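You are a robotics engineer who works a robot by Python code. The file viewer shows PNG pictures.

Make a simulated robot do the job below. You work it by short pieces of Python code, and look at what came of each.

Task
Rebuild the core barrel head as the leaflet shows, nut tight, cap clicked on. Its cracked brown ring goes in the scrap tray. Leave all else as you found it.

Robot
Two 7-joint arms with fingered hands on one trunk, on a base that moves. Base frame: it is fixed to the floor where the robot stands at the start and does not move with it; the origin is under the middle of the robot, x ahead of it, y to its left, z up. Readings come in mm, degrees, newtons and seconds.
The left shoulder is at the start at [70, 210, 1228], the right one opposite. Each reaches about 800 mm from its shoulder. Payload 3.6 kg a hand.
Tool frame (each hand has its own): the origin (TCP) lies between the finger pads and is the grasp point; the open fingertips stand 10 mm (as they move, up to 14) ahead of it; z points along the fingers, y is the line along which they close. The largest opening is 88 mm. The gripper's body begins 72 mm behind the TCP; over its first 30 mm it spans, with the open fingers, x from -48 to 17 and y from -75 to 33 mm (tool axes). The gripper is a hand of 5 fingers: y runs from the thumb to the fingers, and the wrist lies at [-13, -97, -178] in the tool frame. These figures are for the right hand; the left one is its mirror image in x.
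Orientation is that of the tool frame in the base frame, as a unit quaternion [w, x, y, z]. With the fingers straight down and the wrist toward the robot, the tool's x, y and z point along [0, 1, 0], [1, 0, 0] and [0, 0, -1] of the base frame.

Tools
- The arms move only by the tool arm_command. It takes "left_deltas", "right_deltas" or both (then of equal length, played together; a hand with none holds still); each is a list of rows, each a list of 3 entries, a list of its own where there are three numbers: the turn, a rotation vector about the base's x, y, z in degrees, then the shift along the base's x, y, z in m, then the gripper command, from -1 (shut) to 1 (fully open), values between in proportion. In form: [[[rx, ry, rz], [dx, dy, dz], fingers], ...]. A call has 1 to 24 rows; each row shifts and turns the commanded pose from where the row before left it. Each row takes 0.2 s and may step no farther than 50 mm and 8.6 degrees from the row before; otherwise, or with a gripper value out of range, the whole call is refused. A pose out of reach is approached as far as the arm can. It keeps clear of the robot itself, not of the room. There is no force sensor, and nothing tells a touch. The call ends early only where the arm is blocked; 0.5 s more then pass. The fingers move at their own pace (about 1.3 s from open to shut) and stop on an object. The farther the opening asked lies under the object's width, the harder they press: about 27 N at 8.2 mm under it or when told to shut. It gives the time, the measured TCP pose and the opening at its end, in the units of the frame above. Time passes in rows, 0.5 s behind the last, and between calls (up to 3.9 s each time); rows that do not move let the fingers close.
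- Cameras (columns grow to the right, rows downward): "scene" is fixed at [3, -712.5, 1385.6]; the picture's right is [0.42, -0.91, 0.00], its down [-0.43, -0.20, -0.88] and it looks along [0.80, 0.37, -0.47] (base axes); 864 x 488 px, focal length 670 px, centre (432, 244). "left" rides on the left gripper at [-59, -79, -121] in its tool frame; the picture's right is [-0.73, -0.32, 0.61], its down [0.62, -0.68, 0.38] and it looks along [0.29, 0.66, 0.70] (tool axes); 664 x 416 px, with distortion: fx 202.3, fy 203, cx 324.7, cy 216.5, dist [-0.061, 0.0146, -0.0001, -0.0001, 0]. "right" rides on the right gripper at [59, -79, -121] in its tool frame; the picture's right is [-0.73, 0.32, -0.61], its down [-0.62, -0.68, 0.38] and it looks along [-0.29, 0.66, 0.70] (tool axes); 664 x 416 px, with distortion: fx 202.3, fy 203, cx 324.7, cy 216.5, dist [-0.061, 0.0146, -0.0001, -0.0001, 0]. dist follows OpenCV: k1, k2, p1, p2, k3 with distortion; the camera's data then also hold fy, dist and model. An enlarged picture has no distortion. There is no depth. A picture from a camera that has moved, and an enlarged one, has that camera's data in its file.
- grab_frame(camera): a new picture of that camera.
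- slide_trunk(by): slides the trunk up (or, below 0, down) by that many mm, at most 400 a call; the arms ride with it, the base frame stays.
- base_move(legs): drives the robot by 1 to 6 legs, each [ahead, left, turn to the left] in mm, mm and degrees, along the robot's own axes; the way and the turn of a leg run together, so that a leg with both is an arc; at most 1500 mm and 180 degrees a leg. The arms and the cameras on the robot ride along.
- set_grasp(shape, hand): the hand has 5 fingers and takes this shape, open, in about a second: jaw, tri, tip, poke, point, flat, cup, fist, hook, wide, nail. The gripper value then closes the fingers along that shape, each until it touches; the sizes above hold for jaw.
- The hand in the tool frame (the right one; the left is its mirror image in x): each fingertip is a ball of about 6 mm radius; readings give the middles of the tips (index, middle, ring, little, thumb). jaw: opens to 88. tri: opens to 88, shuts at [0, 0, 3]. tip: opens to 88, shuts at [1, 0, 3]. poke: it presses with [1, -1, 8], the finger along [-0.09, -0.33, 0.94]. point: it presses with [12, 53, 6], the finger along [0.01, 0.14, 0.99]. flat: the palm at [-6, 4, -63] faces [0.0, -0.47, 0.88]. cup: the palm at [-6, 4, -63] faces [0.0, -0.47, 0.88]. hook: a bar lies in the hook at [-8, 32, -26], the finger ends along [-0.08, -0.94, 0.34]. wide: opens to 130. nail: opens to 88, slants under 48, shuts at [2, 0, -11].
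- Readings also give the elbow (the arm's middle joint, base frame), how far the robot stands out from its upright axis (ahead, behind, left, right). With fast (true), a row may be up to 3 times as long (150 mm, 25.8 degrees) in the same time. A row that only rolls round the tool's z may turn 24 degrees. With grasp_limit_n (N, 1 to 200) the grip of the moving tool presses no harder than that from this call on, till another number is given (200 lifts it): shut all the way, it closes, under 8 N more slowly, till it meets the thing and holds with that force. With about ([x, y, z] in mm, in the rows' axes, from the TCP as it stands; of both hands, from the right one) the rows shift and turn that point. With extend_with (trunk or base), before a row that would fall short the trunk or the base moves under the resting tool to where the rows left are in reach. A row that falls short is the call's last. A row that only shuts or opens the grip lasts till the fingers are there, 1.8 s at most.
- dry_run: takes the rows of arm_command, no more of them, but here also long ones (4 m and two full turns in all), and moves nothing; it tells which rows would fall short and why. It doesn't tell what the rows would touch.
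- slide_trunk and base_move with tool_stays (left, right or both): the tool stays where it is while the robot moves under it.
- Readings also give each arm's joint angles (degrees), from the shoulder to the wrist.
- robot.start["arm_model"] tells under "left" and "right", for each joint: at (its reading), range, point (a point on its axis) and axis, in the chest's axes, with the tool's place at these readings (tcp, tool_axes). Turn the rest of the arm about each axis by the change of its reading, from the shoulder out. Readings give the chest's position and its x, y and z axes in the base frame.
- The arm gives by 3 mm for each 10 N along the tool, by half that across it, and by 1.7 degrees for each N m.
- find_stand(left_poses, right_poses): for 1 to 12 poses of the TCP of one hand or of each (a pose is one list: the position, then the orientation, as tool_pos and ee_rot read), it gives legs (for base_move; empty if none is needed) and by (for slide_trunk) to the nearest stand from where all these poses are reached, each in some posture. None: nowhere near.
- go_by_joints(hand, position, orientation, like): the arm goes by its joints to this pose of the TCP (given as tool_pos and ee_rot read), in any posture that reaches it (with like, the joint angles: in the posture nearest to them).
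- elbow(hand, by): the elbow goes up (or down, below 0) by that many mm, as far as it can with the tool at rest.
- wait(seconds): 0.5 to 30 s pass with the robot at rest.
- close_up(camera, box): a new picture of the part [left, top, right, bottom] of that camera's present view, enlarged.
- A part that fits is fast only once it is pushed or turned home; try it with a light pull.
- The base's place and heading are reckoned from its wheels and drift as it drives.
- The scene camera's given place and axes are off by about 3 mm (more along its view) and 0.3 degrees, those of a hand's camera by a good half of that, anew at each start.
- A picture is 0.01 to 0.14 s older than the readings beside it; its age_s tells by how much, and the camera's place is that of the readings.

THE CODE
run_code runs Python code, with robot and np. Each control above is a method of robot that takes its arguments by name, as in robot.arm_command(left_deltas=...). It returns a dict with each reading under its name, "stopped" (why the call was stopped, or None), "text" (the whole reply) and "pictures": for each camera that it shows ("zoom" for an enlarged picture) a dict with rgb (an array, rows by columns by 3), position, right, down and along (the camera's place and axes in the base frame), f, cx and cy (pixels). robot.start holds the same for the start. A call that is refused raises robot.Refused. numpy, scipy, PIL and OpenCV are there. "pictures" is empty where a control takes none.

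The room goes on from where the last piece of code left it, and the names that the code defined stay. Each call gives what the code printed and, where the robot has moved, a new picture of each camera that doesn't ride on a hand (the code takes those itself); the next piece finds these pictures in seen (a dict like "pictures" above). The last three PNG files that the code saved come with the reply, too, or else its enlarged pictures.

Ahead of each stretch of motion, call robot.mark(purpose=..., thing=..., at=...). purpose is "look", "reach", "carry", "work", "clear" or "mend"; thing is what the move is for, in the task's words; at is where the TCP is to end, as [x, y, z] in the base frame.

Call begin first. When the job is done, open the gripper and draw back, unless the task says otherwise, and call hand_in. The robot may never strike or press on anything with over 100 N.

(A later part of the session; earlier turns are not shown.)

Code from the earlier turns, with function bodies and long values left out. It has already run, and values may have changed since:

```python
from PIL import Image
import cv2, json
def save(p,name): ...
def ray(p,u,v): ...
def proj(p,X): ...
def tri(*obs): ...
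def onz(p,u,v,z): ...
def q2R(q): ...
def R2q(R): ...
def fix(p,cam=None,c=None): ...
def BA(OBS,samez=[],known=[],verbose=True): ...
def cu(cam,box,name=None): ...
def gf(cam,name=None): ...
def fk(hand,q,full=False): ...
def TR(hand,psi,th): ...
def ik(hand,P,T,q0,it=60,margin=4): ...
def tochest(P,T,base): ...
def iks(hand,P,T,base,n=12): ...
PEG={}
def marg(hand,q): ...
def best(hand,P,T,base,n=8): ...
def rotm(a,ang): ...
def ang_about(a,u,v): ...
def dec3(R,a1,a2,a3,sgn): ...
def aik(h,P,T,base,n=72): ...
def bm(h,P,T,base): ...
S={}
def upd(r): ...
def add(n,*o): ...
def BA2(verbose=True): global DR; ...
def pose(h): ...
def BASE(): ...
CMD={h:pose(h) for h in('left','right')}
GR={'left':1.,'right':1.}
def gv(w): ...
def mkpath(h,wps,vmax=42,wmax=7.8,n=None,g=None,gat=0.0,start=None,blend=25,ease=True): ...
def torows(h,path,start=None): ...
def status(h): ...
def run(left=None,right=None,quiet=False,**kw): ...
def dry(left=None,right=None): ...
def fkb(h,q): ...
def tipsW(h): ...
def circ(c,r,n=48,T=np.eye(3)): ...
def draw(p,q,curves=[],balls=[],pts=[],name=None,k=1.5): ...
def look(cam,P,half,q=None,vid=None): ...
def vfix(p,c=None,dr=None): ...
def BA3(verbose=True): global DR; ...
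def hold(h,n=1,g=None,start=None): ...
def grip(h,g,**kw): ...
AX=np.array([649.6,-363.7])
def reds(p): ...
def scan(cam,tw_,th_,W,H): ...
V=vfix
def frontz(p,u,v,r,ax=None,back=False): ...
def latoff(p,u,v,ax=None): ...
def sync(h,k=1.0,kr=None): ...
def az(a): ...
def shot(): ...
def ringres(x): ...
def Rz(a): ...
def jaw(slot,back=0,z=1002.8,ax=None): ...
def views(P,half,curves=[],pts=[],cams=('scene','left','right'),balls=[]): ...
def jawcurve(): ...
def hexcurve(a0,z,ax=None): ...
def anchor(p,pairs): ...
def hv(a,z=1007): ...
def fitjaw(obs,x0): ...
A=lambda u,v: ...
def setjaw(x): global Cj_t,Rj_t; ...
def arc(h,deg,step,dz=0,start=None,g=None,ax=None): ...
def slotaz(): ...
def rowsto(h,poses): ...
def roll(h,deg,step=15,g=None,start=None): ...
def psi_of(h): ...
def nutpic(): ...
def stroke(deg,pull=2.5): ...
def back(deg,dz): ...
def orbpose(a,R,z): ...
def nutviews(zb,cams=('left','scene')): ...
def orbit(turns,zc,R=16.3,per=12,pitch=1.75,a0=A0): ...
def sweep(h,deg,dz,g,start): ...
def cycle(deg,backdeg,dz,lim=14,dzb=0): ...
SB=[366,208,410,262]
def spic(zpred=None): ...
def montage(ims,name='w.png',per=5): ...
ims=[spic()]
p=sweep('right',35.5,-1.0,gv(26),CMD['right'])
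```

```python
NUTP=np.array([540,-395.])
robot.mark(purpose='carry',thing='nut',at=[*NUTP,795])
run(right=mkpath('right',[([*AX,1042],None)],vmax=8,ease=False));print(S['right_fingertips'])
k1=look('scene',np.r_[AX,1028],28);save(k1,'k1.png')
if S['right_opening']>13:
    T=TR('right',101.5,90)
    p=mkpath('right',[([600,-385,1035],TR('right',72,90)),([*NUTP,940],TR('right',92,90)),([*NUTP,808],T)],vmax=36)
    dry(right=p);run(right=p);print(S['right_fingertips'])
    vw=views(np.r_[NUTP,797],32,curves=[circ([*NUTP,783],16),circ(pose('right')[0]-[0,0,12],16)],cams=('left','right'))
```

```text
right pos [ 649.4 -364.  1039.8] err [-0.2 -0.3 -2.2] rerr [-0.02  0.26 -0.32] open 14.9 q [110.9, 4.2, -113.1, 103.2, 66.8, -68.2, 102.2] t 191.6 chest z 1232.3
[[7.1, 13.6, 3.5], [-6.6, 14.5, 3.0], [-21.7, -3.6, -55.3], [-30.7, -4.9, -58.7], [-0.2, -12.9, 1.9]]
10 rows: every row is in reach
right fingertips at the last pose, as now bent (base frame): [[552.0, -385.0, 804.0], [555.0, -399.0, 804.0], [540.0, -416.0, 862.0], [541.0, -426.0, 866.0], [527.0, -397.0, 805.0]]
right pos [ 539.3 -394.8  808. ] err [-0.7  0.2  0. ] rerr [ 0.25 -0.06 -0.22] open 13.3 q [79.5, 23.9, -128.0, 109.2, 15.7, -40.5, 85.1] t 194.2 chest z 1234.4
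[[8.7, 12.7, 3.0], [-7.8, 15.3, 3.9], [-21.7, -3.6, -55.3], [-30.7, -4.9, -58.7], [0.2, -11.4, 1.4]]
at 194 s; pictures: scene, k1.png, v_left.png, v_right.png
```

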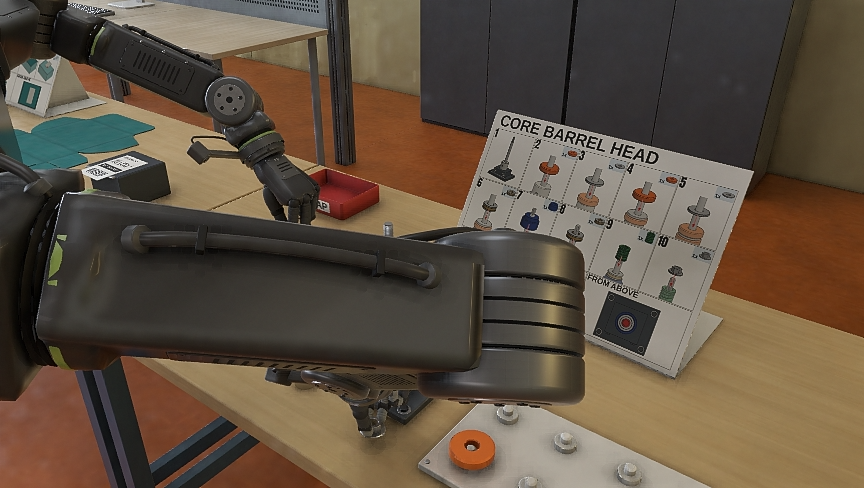

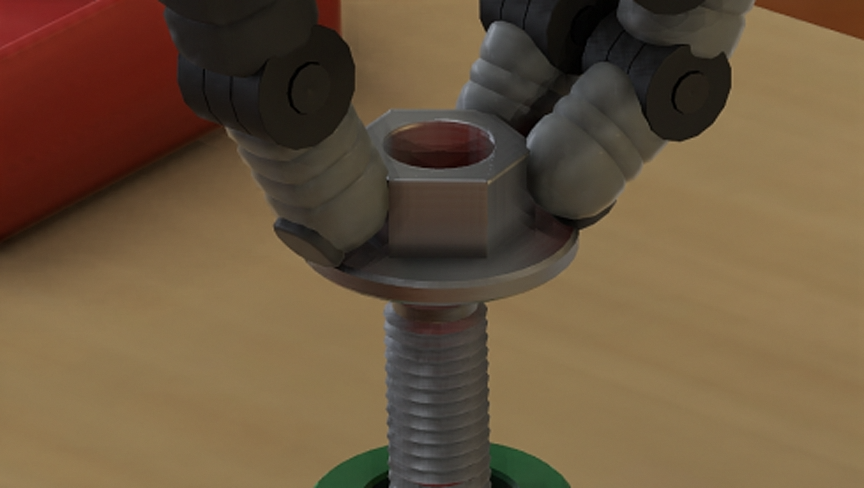

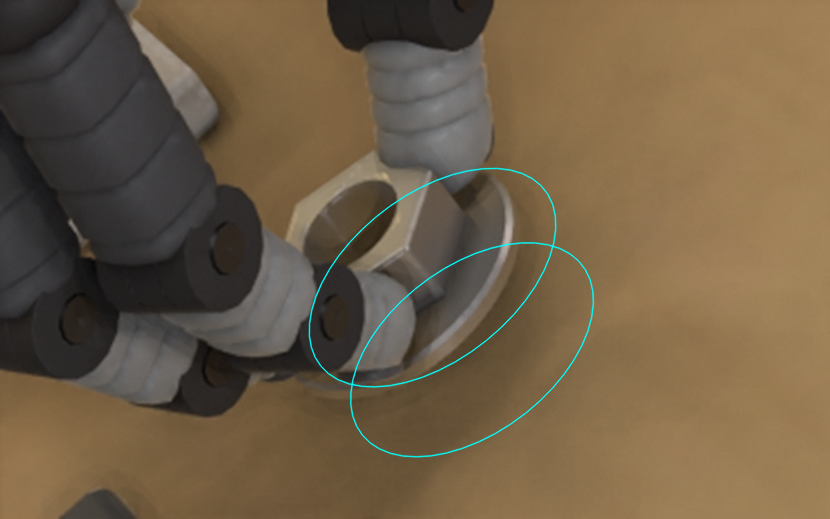

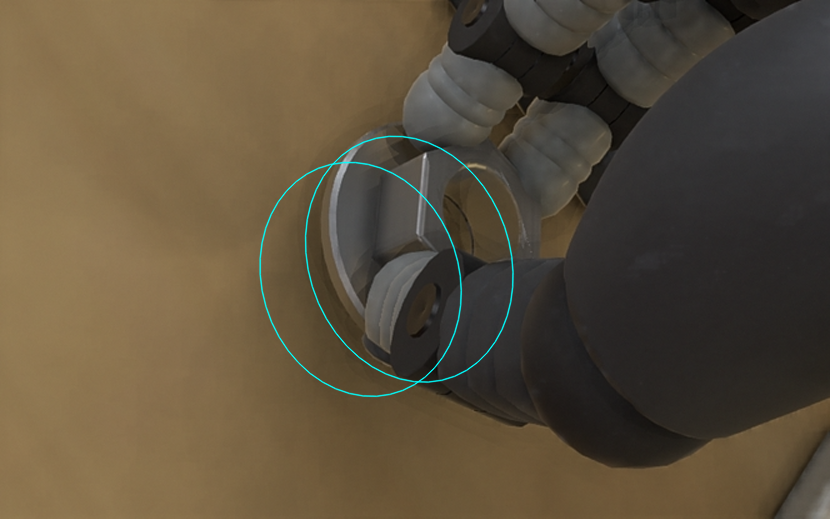

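```python
p=mkpath('right',[([*NUTP,795.5],None)],n=3);e=p[-1];p+=[e,(e[0],e[1],gv(24)),(e[0],e[1],gv(36))]
run(right=p)
robot.mark(purpose='clear',thing='nut',at=[*NUTP,850])
run(right=mkpath('right',[([*(NUTP+[-5,-10]),880],None)],vmax=35))
vw=views(np.r_[NUTP,790],32,curves=[circ([*NUTP,785.5],16)],cams=('right',))
Lq=look('left',[660,-255,790],125);save(Lq,'lq.png');Rq=look('right',[660,-255,790],125);save(Rq,'rq.png')
```

```text
right pos [ 538.8 -394.6  794.8] err [-1.2  0.4 -0.7] rerr [ 0.23  0.11 -0.22] open 34.3 q [77.3, 23.4, -127.7, 107.1, 14.3, -39.9, 85.0] t 196.8 chest z 1234.4
right pos [ 533.7 -406.   879.1] err [-1.3 -1.  -0.9] rerr [ 0.23  0.11 -0.22] open 35.1 q [91.8, 28.4, -127.6, 120.4, 26.2, -42.3, 81.6] t 198.2 chest z 1228.9
at 198 s; pictures: scene, v_right.png, lq.png, rq.png
```

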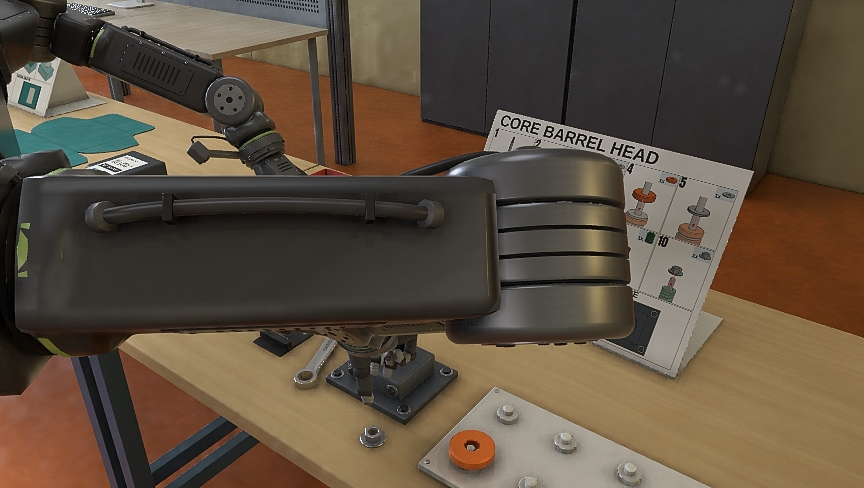

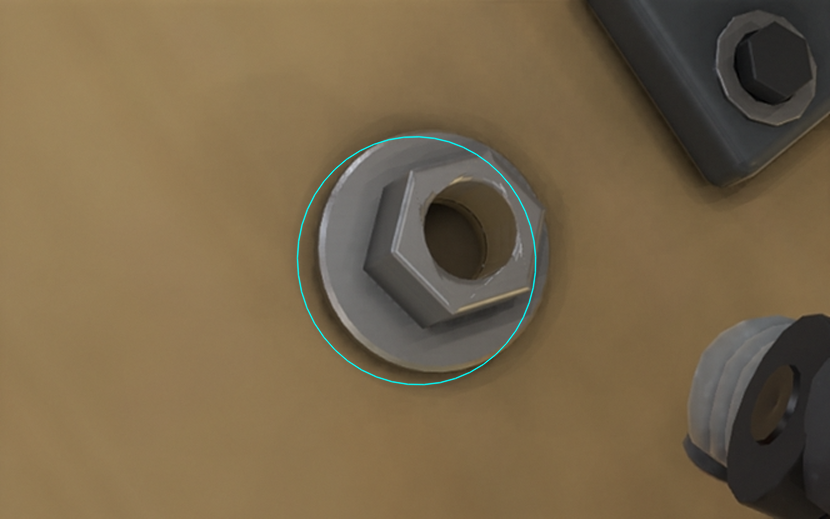

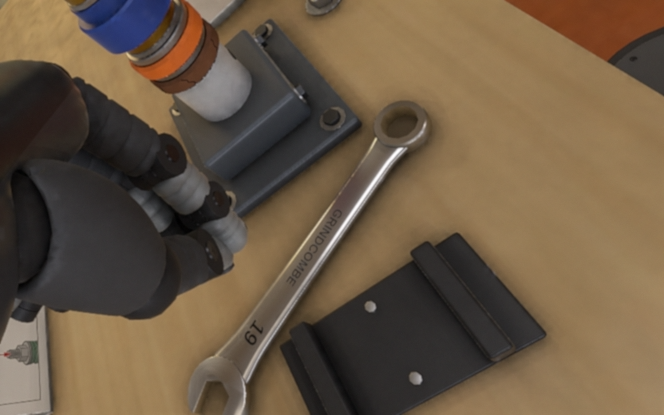

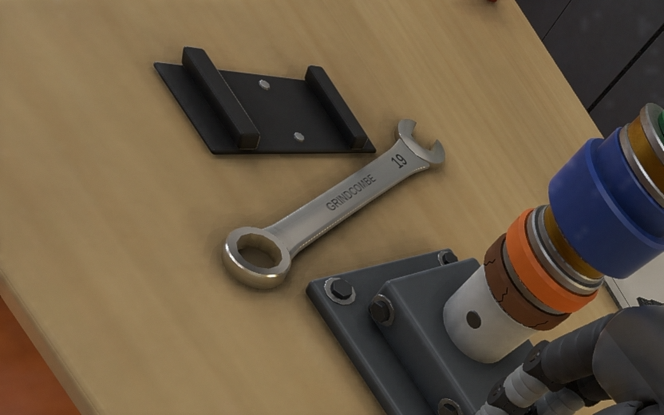

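```python
NUTW=onz(V(vw['right']),469/1.25,231/1.25,795);print('nut at',NUTW)
sync('right',0.5,0.5)
robot.mark(purpose='reach',thing='green spring',at=[*AX,987])
T=TR('right',100,90)
p=mkpath('right',[([560,-400,1020],T),([635,-368,1058],T),([*AX,1040],T)],vmax=40,g=gv(44));GR['right']=gv(44)
p+=mkpath('right',[([*AX,987],T)],vmax=18,start=p[-1][:2])
dry(right=p);run(right=p);tw=tipsW('right');print(tw[[0,1,4]])
vw=views(np.r_[AX,990],45,curves=[circ([*AX,995.6],15),circ([*AX,1021.7],5)],balls=tw[[0,1,4]])
```

```text
nut at [ 542.57 -395.89  795.  ]
12 rows: every row is in reach
right fingertips at the last pose, as now bent (base frame): [[672.0, -351.0, 983.0], [675.0, -366.0, 982.0], [648.0, -384.0, 1033.0], [649.0, -394.0, 1038.0], [626.0, -367.0, 983.0]]
right pos [ 651.5 -363.3  988. ] err [1.9 0.4 1. ] rerr [0.16 0.01 0.23] open 41.7 q [104.4, 12.3, -117.6, 103.1, 61.6, -40.2, 65.4] t 201.0 chest z 1228.6
[[ 677.57 -350.66  985.43]
 [ 680.51 -366.39  983.88]
 [ 623.48 -367.94  984.79]]
at 201 s; pictures: scene, v_scene.png, v_left.png, v_right.png
```

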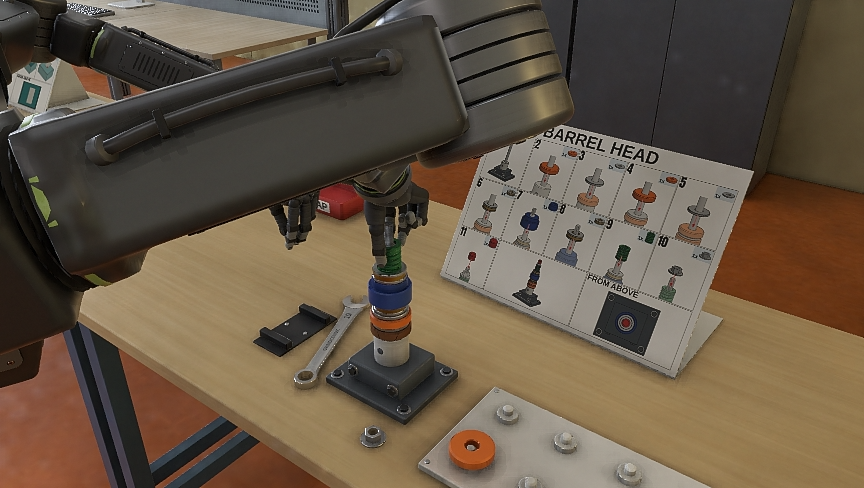

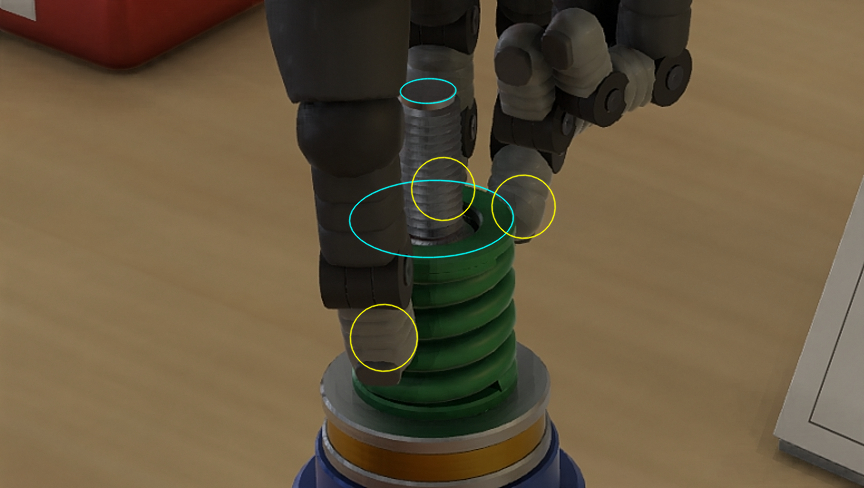

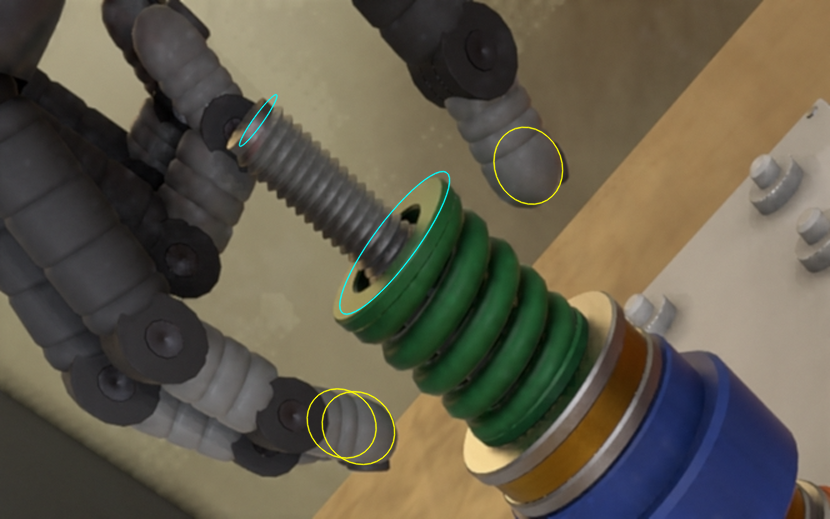

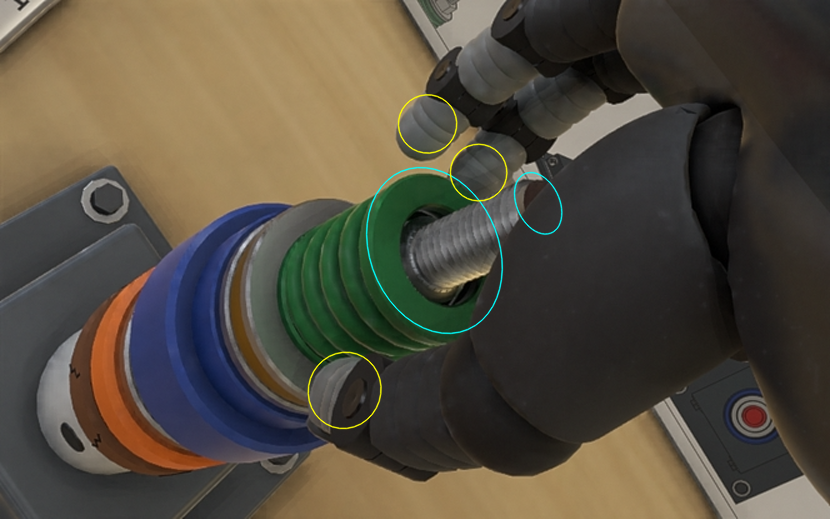

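```python
sync('right',0.8,0.7)
C0=np.r_[AX,0]-0.8*az(10)
run(right=mkpath('right',[(C0+[0,0,987],T)],g=gv(36)))
grip('right',-1,grasp_limit_n=7)
HELD={}
def sethold(zb,ax=None,h='right'):
    P,T=pose(h);HELD[h]=(T.T@(np.r_[AX if ax is None else ax,zb]-P),T.T.copy());print('bottom centre in tool',HELD[h][0])
def heldpose(h='right'):
    P,T=pose(h);return P+T@HELD[h][0],T@HELD[h][1]
def heldcurves(levels,h='right'):
    c,R=heldpose(h);return [circ(c+R@[0,0,z],r,48,R) for z,r in levels]
def tcp_for(xy,zb,T,h='right'): return np.r_[xy[:2],zb]-T@HELD[h][0],T
sethold(960.5)
robot.mark(purpose='carry',thing='green spring',at=[*PEG['F1'],824])
run(right=mkpath('right',[(C0+[0,0,1058],T)],vmax=16));print(S['right_fingertips'])
vw=views(heldpose()[0]+[0,0,8],40,curves=heldcurves([(0,15),(35,15)])+[circ([*AX,1021.7],5)])
```

```text
right pos [ 648.3 -363.8  985.6] err [-0.51  0.04 -1.4 ] rerr [ 0.07  0.09 -0.34] open 34.2 q [104.3, 12.6, -117.5, 103.8, 60.9, -40.8, 66.4] t 201.7 chest z 1228.6
right pos [ 648.7 -364.   985.2] err [-0.11 -0.16 -1.8 ] rerr [ 0.07  0.09 -0.34] open 25.0 q [104.3, 12.7, -117.6, 103.8, 60.9, -40.7, 66.3] t 203.9 chest z 1228.6
[[7.9, 19.2, 2.9], [-8.5, 18.3, 2.7], [-21.0, -5.1, -53.6], [-31.1, -5.1, -58.4], [0.8, -18.6, 2.4]]
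bottom centre in tool [ 0.11  0.97 24.7 ]
right pos [ 646.2 -364.7 1056.2] err [-2.61 -0.86 -1.8 ] rerr [ 0.07  0.09 -0.34] open 23.8 q [112.8, 14.7, -113.6, 105.5, 74.4, -43.1, 58.7] t 205.9 chest z 1226.7
[[7.7, 17.6, 4.2], [-8.5, 18.3, 2.7], [-20.8, -3.8, -53.6], [-31.5, -5.0, -58.9], [0.8, -18.6, 2.4]]
at 206 s; pictures: scene, v_scene.png, v_left.png, v_right.png
```

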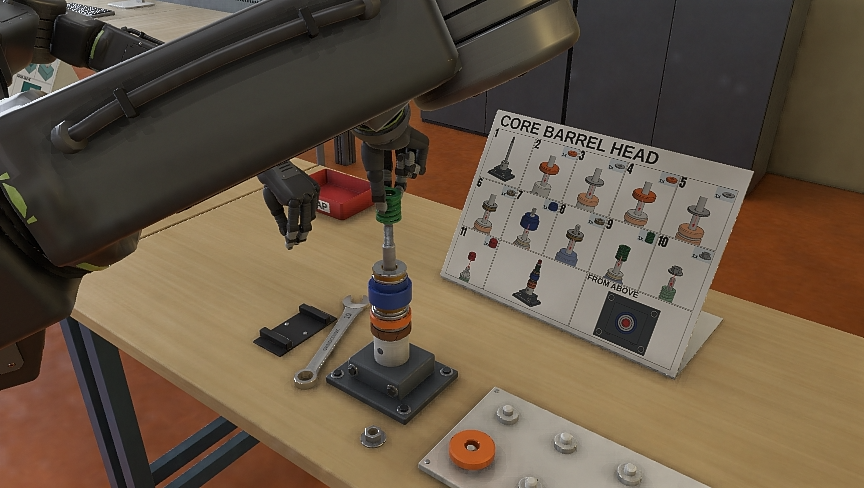

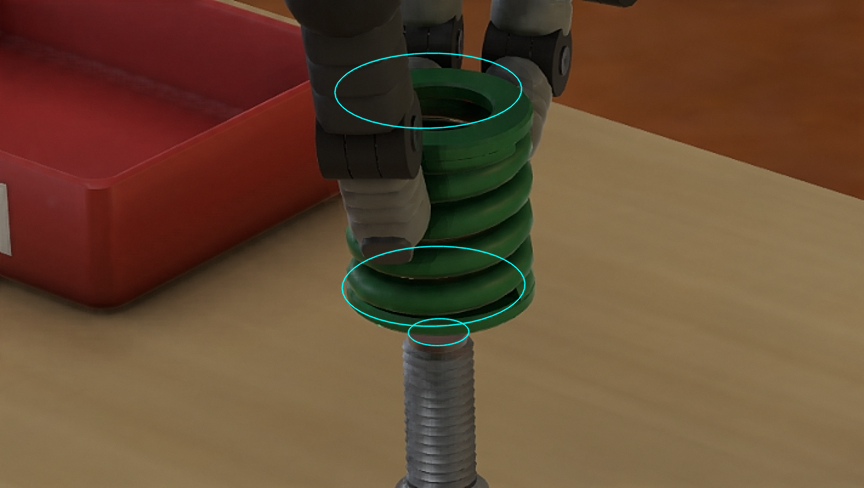

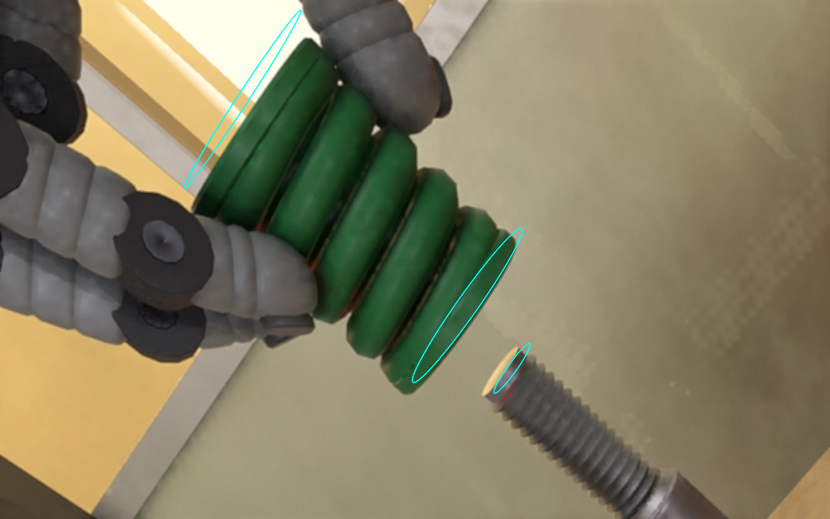

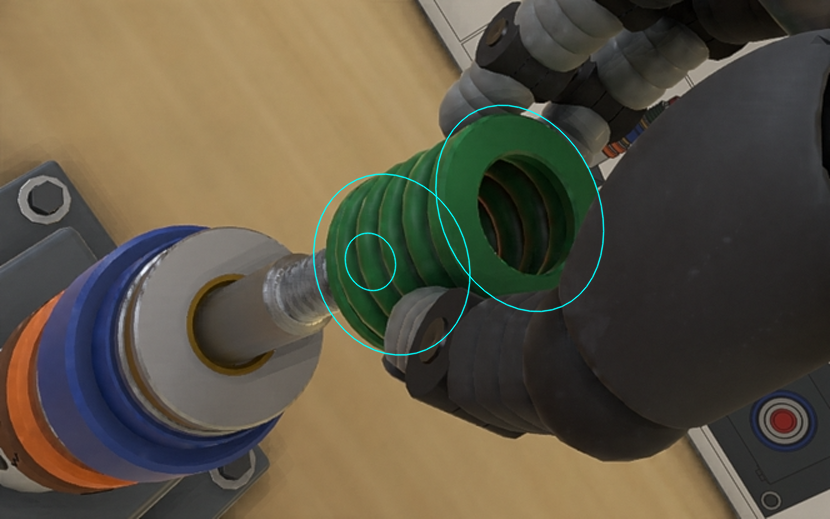

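```python
HELD['right']=(HELD['right'][0]+[-0.7,1.0,0.8],HELD['right'][1])
def pegcurves(k): return [circ([*PEG[k],807.3],4),circ([*PEG[k],797],12.5)]
P1,_=tcp_for(PEG['F1'],814,T)
sync('right',0.4,0.4)
p=mkpath('right',[([645,-430,1062],T),(P1+[0,0,70],T),(P1,T)],vmax=38);run(right=p);print(S['right_fingertips'])
vw=views(np.r_[PEG['F1'],815],36,curves=heldcurves([(0,15),(34.5,15)])+pegcurves('F1'))
```

```text
right pos [ 635.6 -534.9  838.5] err [-1.59 -0.62 -1.  ] rerr [-0.24 -0.1  -0.18] open 23.1 q [86.1, 26.2, -124.5, 83.4, 62.9, -19.4, 37.7] t 208.4 chest z 1226.8
[[7.7, 17.6, 4.2], [-8.3, 19.0, 2.8], [-20.8, -3.8, -53.6], [-31.5, -5.0, -58.9], [0.9, -19.1, 2.1]]
at 208 s; pictures: scene, v_scene.png, v_left.png, v_right.png
```

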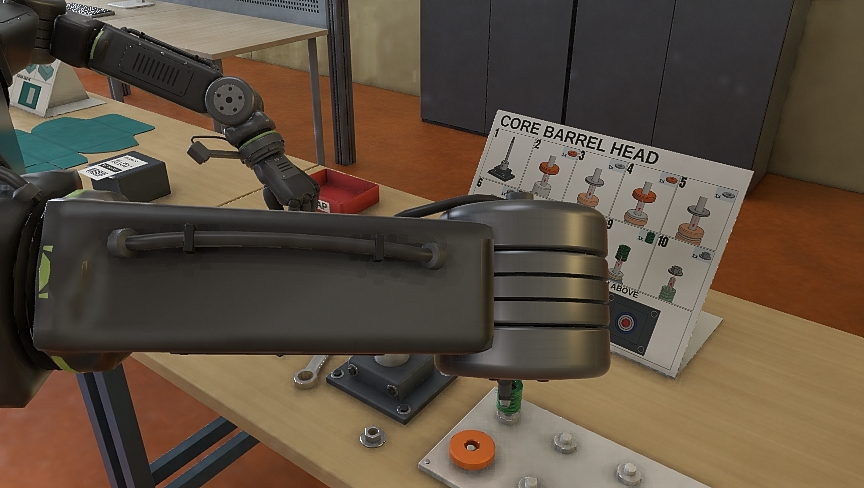

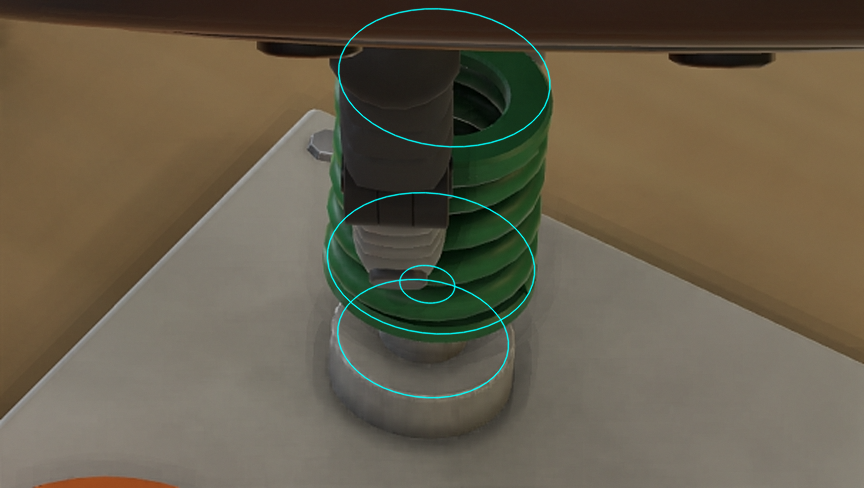

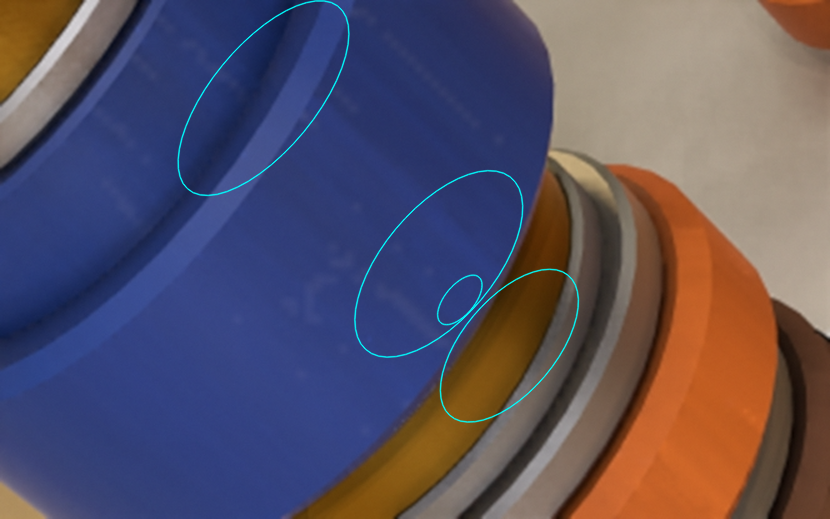

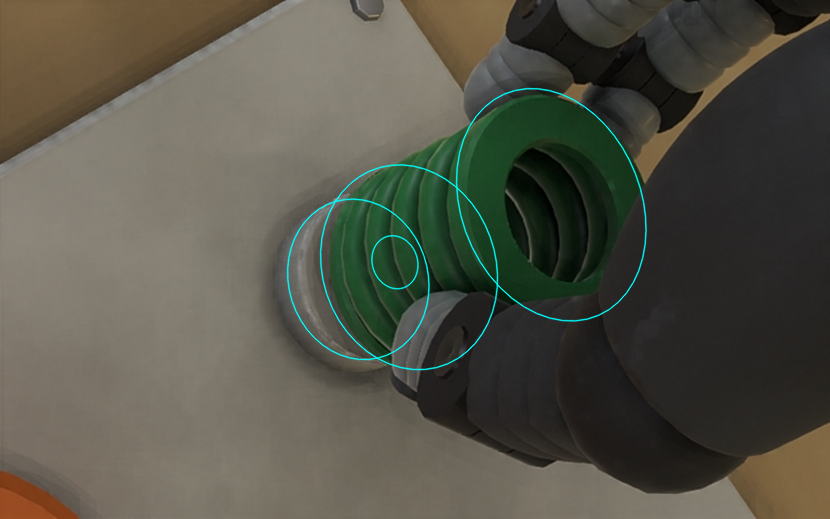

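```python
sync('right',0.6,0.5)
P1,_=tcp_for(PEG['F1'],797.3,T)
p=mkpath('right',[(P1,T)],n=3);e=p[-1];p+=[e,(e[0],e[1],gv(42))]
run(right=p)
robot.mark(purpose='clear',thing='green spring',at=[625,-500,930])
T2=TR('right',70,72)
run(right=mkpath('right',[(P1+[0,0,40],T),([625,-500,930],T2)],vmax=36,g=gv(70),gat=0.4))
upd(robot.set_grasp(shape='tip',hand='right'));GR['right']=1.;print(S['right_fingertips'],S['right_opening'])
P,T=pose('right')
vw=views(P+T@[0,0,-40],85,cams=('scene','left'),balls=tipsW('right'))
Rq=gf('right','rq.png')
```

```text
right pos [ 638.9 -534.7  824.7] err [ 1.71 -0.42  1.9 ] rerr [-0.25  0.06  0.23] open 42.1 q [84.1, 24.9, -124.7, 80.7, 63.1, -18.1, 36.5] t 211.6 chest z 1226.8
right pos [ 626.1 -499.3  928.7] err [ 1.1  0.7 -1.3] rerr [-0.02 -0.13  0.03] open 70.8 q [85.1, 37.0, -107.8, 103.1, 48.0, -39.3, 80.1] t 213.4 chest z 1227.8
[[0.3, 49.4, 2.0], [-7.0, -2.7, -35.8], [-21.0, -6.1, -46.8], [-29.9, -6.6, -52.0], [-0.1, -50.3, 0.5]] 77.5
at 218 s; pictures: scene, v_scene.png, v_left.png, rq.png
```

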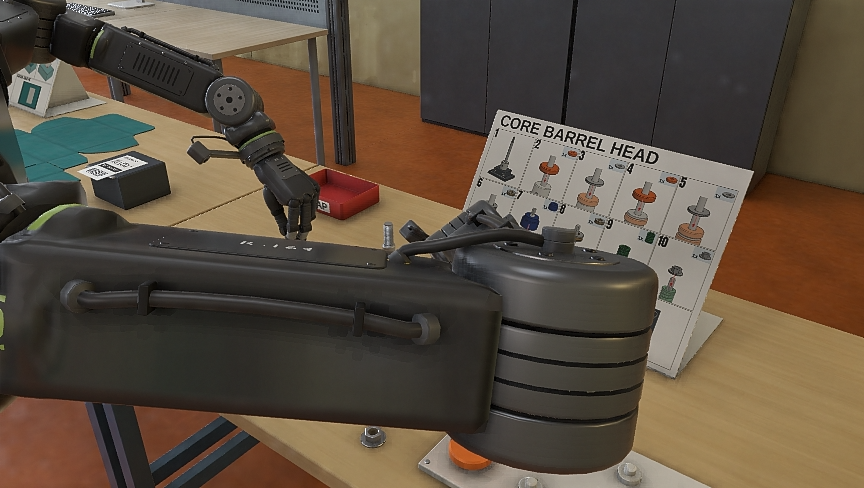

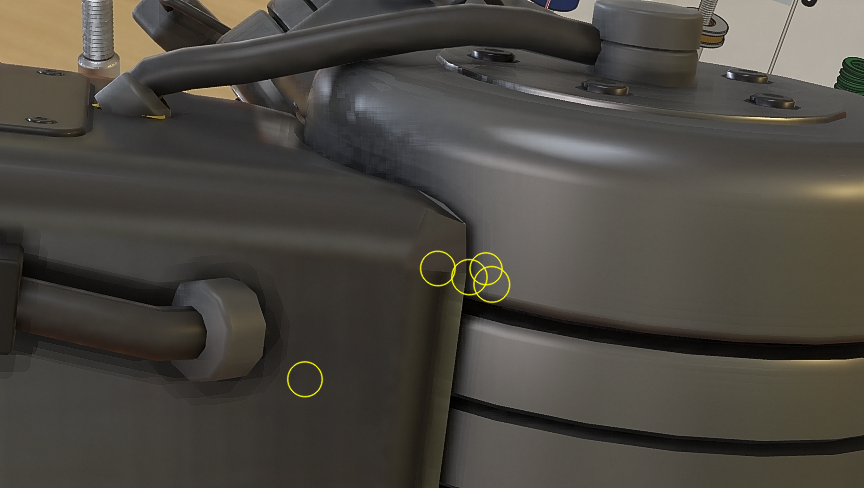

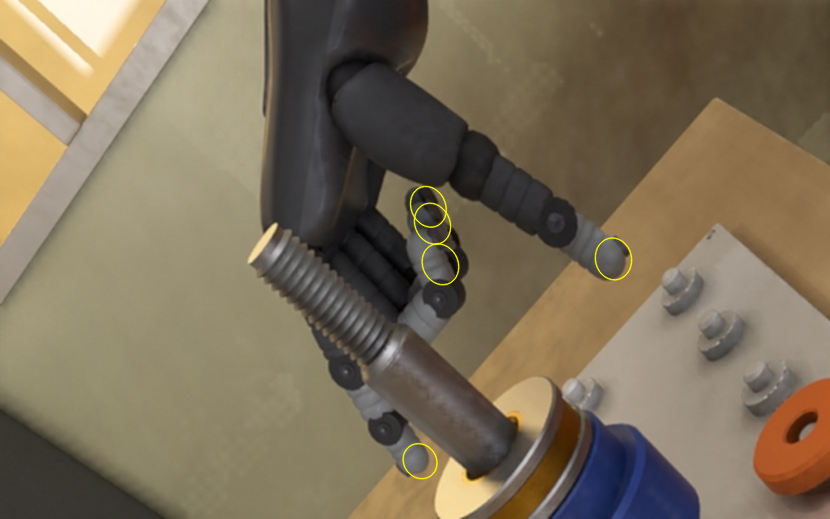

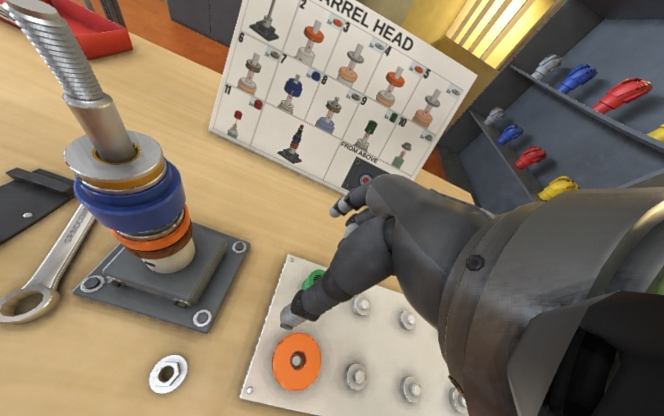

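```python
PIN=np.array([0.2,0,3.0]);TH=62;PSI=55
def pinchpose(C,psi=PSI,th=TH):
    T=TR('right',psi,th);return np.array(C,float)-T@PIN,T
STACK=[(8,1022)]
def clearance(path,h='right',top=960,label=''):
    sx=1 if h=='right' else -1
    B=[('cam',[59*sx,-79,-121],22),('brk',[25*sx,-80,-135],15),('wrist',[-13*sx,-97,-178],50),('base',[-13*sx,-64,-134],38),('body',[-15*sx,-25,-95],32),('palm',[-15*sx,10,-68],32),('thenar',[3*sx,-38,-70],13)]
    out={}
    for P,T,g in path:
        w=(g+1)*22+6
        for n,c,r in B+[('thumb',[0,-w,2],7),('index',[0,w,2],7)]:
            X=P+T@np.array(c,float);d=np.hypot(*(X[:2]-AX))
            m=min(np.hypot(max(d-rr,0),max(X[2]-zt,0)) for rr,zt in[(7.5,1022),(28,top),(60,823)])-r
            out[n]=round(min(out.get(n,1e3),m))
    print('clear',label,out)
def approach(C,w,via=[],psi=PSI,th=TH,top=960,back=42,up=22):
    P,T=pinchpose(C,psi,th);pre=P-back*az(psi)+[0,0,up]
    p=mkpath('right',via+[(pre,T)],vmax=40,g=gv(w));GRs=GR['right'];GR['right']=gv(w)
    p+=mkpath('right',[(P,T)],vmax=16,start=p[-1][:2]);GR['right']=GRs
    clearance(p,top=top);return p
sync('right',0.5,0.5)
C=np.r_[AX,954]
p=approach(C,56,via=[([590,-480,985],TR('right',60,65))],top=947)
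dry(right=p)
robot.mark(purpose='reach',thing='upper bearing',at=p[-1][0].tolist())
run(right=p);tw=tipsW('right');print(S['right_fingertips'],tw[[0,4]])
vw=views(np.r_[AX,975],60,curves=[circ([*AX,960.5],21.2),circ([*AX,1021.7],5)],balls=tw[[0,1,4]])
```

```text
clear  {'cam': 78, 'brk': 91, 'wrist': 105, 'base': 65, 'body': 26, 'palm': 8, 'thenar': 29, 'thumb': 3, 'index': 3}
9 rows: every row is in reach
right fingertips at the last pose, as now bent (base frame): [[690.0, -391.0, 955.0], [632.0, -382.0, 989.0], [621.0, -394.0, 989.0], [614.0, -402.0, 989.0], [608.0, -335.0, 956.0]]
right pos [ 647.  -364.5  955.7] err [-1.69  0.5  -0.85] rerr [-0.13  0.02  0.07] open 57.3 q [77.1, 21.8, -98.8, 110.7, 30.2, -63.2, 115.3] t 222.3 chest z 1228.1
[[-0.1, 34.0, 4.0], [-7.0, -3.1, -38.9], [-21.0, -6.5, -46.6], [-29.9, -6.6, -52.0], [-0.6, -35.4, 2.6]] [[ 675.9  -382.51  952.15]
 [ 618.37 -343.67  953.08]]
at 222 s; pictures: scene, v_scene.png, v_left.png, v_right.png
```

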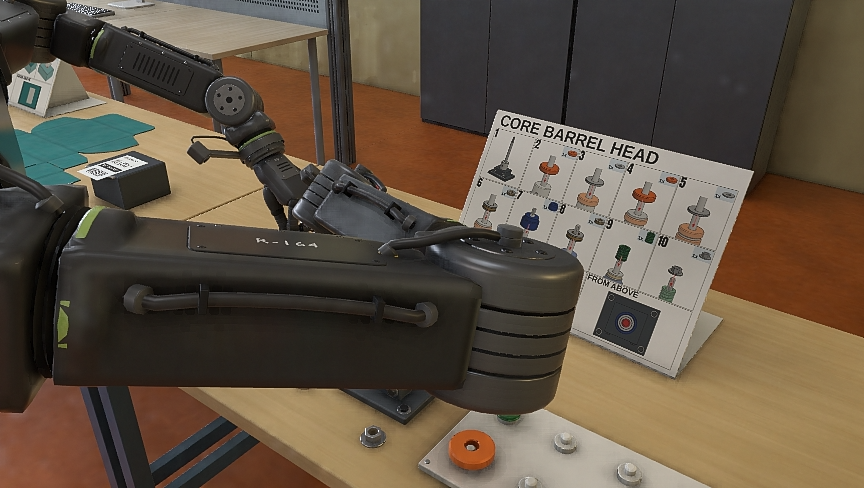

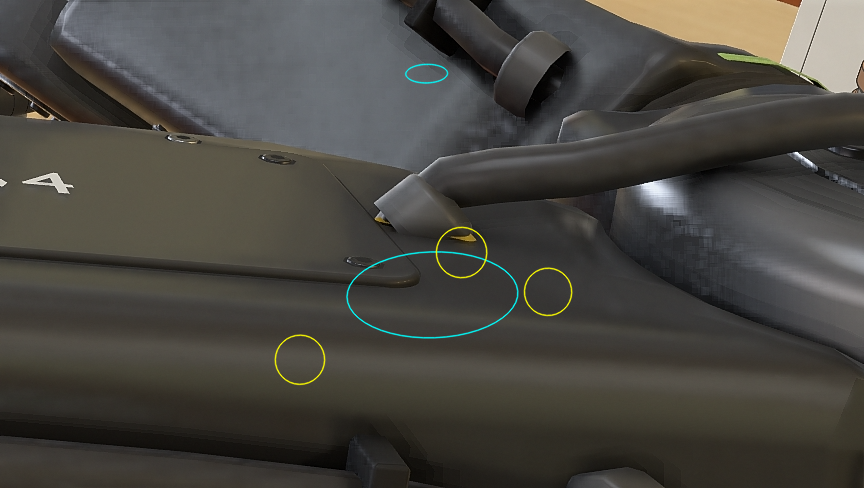

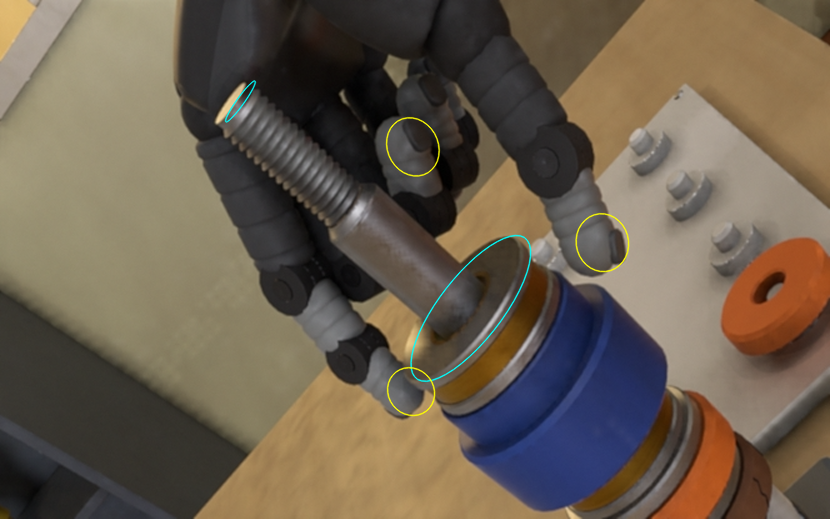

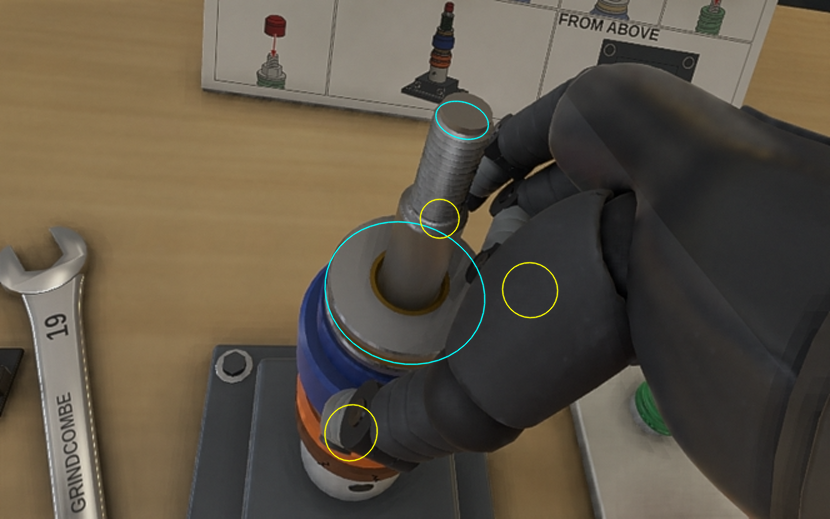

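```python
def settle(C,w,psi=PSI,th=TH,k=0.8):
    sync('right',k,0.6);run(right=mkpath('right',[pinchpose(C,psi,th)],g=gv(w),n=1),quiet=True)
    P,T=pose('right');print('pinch point off by',P+T@PIN-C)
def lift_to(zb,vmax=16):
    P,T=CMD['right'];c,_=heldpose();return mkpath('right',[(P+[0,0,zb-c[2]],T)],vmax=vmax)
settle(C,48)
grip('right',-1,grasp_limit_n=8);sethold(947.5)
robot.mark(purpose='carry',thing='upper bearing',at=[*PEG['F2'],806])
run(right=lift_to(1031));print(S['right_fingertips'])
LV=[(0,21.2),(13,21.2),(13,8.3)]
vw=views(heldpose()[0]+[0,0,0],42,curves=heldcurves(LV)+[circ([*AX,1021.7],5)],cams=('left','right'))
```

```text
pinch point off by [1.11 0.69 0.64]
right pos [ 650.  -364.2  957. ] err [1.31 0.8  0.45] rerr [-0.13  0.02  0.07] open 35.0 q [77.2, 21.7, -98.6, 110.4, 30.4, -63.0, 115.0] t 224.4 chest z 1228.1
[[-1.1, 22.7, 3.0], [-8.0, -3.4, -44.4], [-20.3, -6.2, -50.5], [-30.5, -6.2, -54.6], [0.1, -25.7, 1.0]]
bottom centre in tool [-4.28 -0.62  8.48]
right pos [ 650.5 -363.3 1039.7] err [ 1.81  1.7  -0.35] rerr [-0.13  0.02  0.07] open 35.0 q [86.5, 22.4, -93.1, 114.4, 42.9, -68.0, 112.2] t 226.2 chest z 1228.2
[[-1.3, 21.7, 3.0], [-6.9, -2.0, -50.2], [-20.8, -3.9, -54.7], [-30.7, -3.5, -60.4], [0.1, -25.7, 1.0]]
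at 226 s; pictures: scene, v_left.png, v_right.png
```

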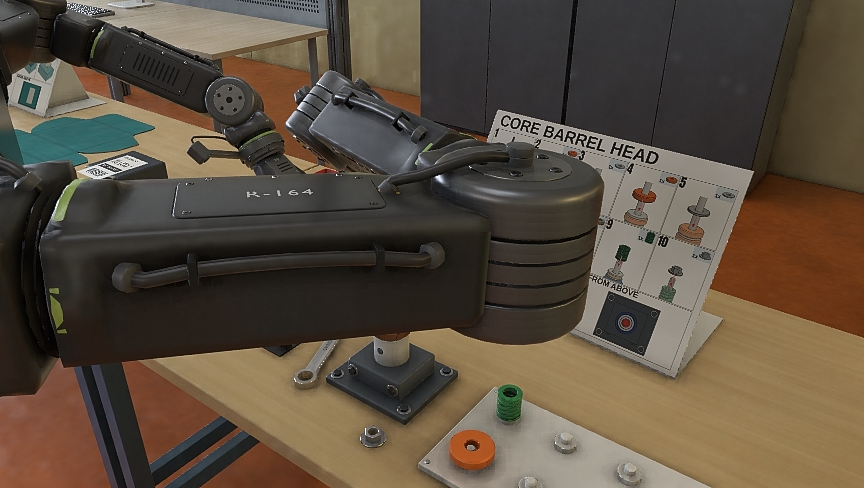

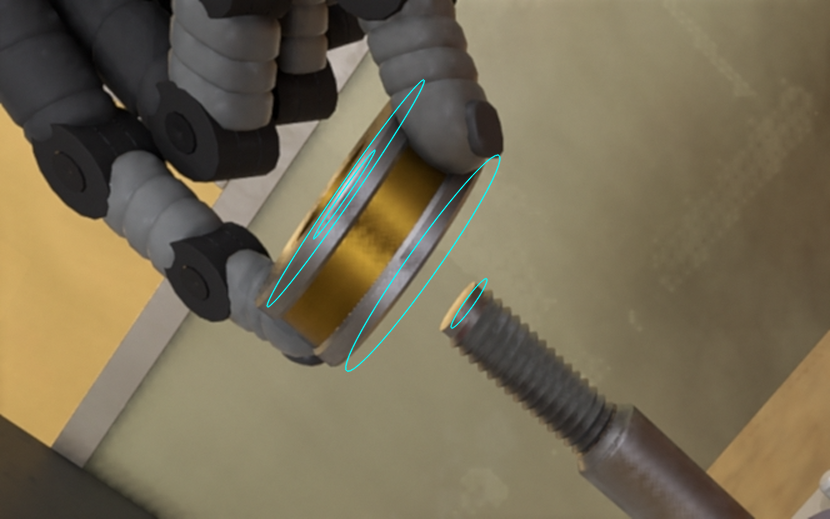

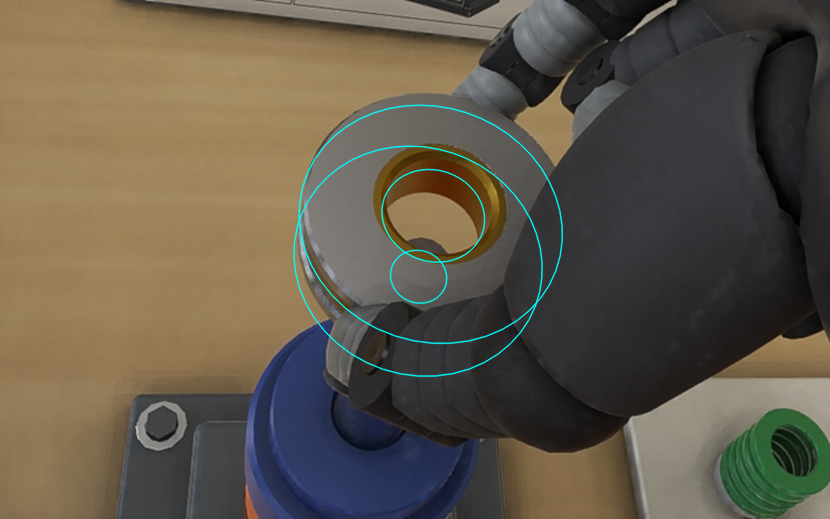

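```python
def to_peg(k,psi=PSI,hover=813,top=947,th=TH):
    T=Rz(psi-psi_of('right'))@CMD['right'][1]
    P1,_=tcp_for(PEG[k],hover,T);P0=CMD['right'][0]
    d=P1-P0;d[2]=0;L=np.linalg.norm(d);d/=L
    p=mkpath('right',[(P0+d*70+[0,0,2],None),(P1-d*25+[0,0,95],T),(P1+[0,0,25],T),(P1,T)],vmax=40)
    clearance(p,top=top);return p
def pegview(k,LV,cams=('right','scene','left'),half=42):
    return views(np.r_[PEG[k],810],half,curves=heldcurves(LV)+pegcurves(k),cams=cams)
sync('right',0.5,0.5)
p=to_peg('F2');dry(right=p);run(right=p);print(S['right_fingertips'])
vw=pegview('F2',LV)
```

```text
clear  {'cam': 133, 'brk': 156, 'wrist': 166, 'base': 126, 'body': 85, 'palm': 59, 'thenar': 81, 'thumb': 12, 'index': 15}
11 rows: every row is in reach
right fingertips at the last pose, as now bent (base frame): [[643.0, -626.0, 821.0], [607.0, -637.0, 865.0], [596.0, -648.0, 862.0], [590.0, -657.0, 862.0], [605.0, -599.0, 822.0]]
right pos [ 624.2 -613.6  823. ] err [-0.14  0.04  0.5 ] rerr [ 0.04 -0.06 -0.11] open 34.5 q [67.0, 39.9, -102.1, 79.0, 44.2, -19.2, 81.7] t 228.9 chest z 1228.0
[[-1.3, 21.7, 3.0], [-6.9, -2.0, -50.2], [-20.8, -3.9, -54.7], [-30.7, -3.5, -60.4], [-1.5, -25.8, 1.0]]
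at 229 s; pictures: scene, v_right.png, v_scene.png, v_left.png
```

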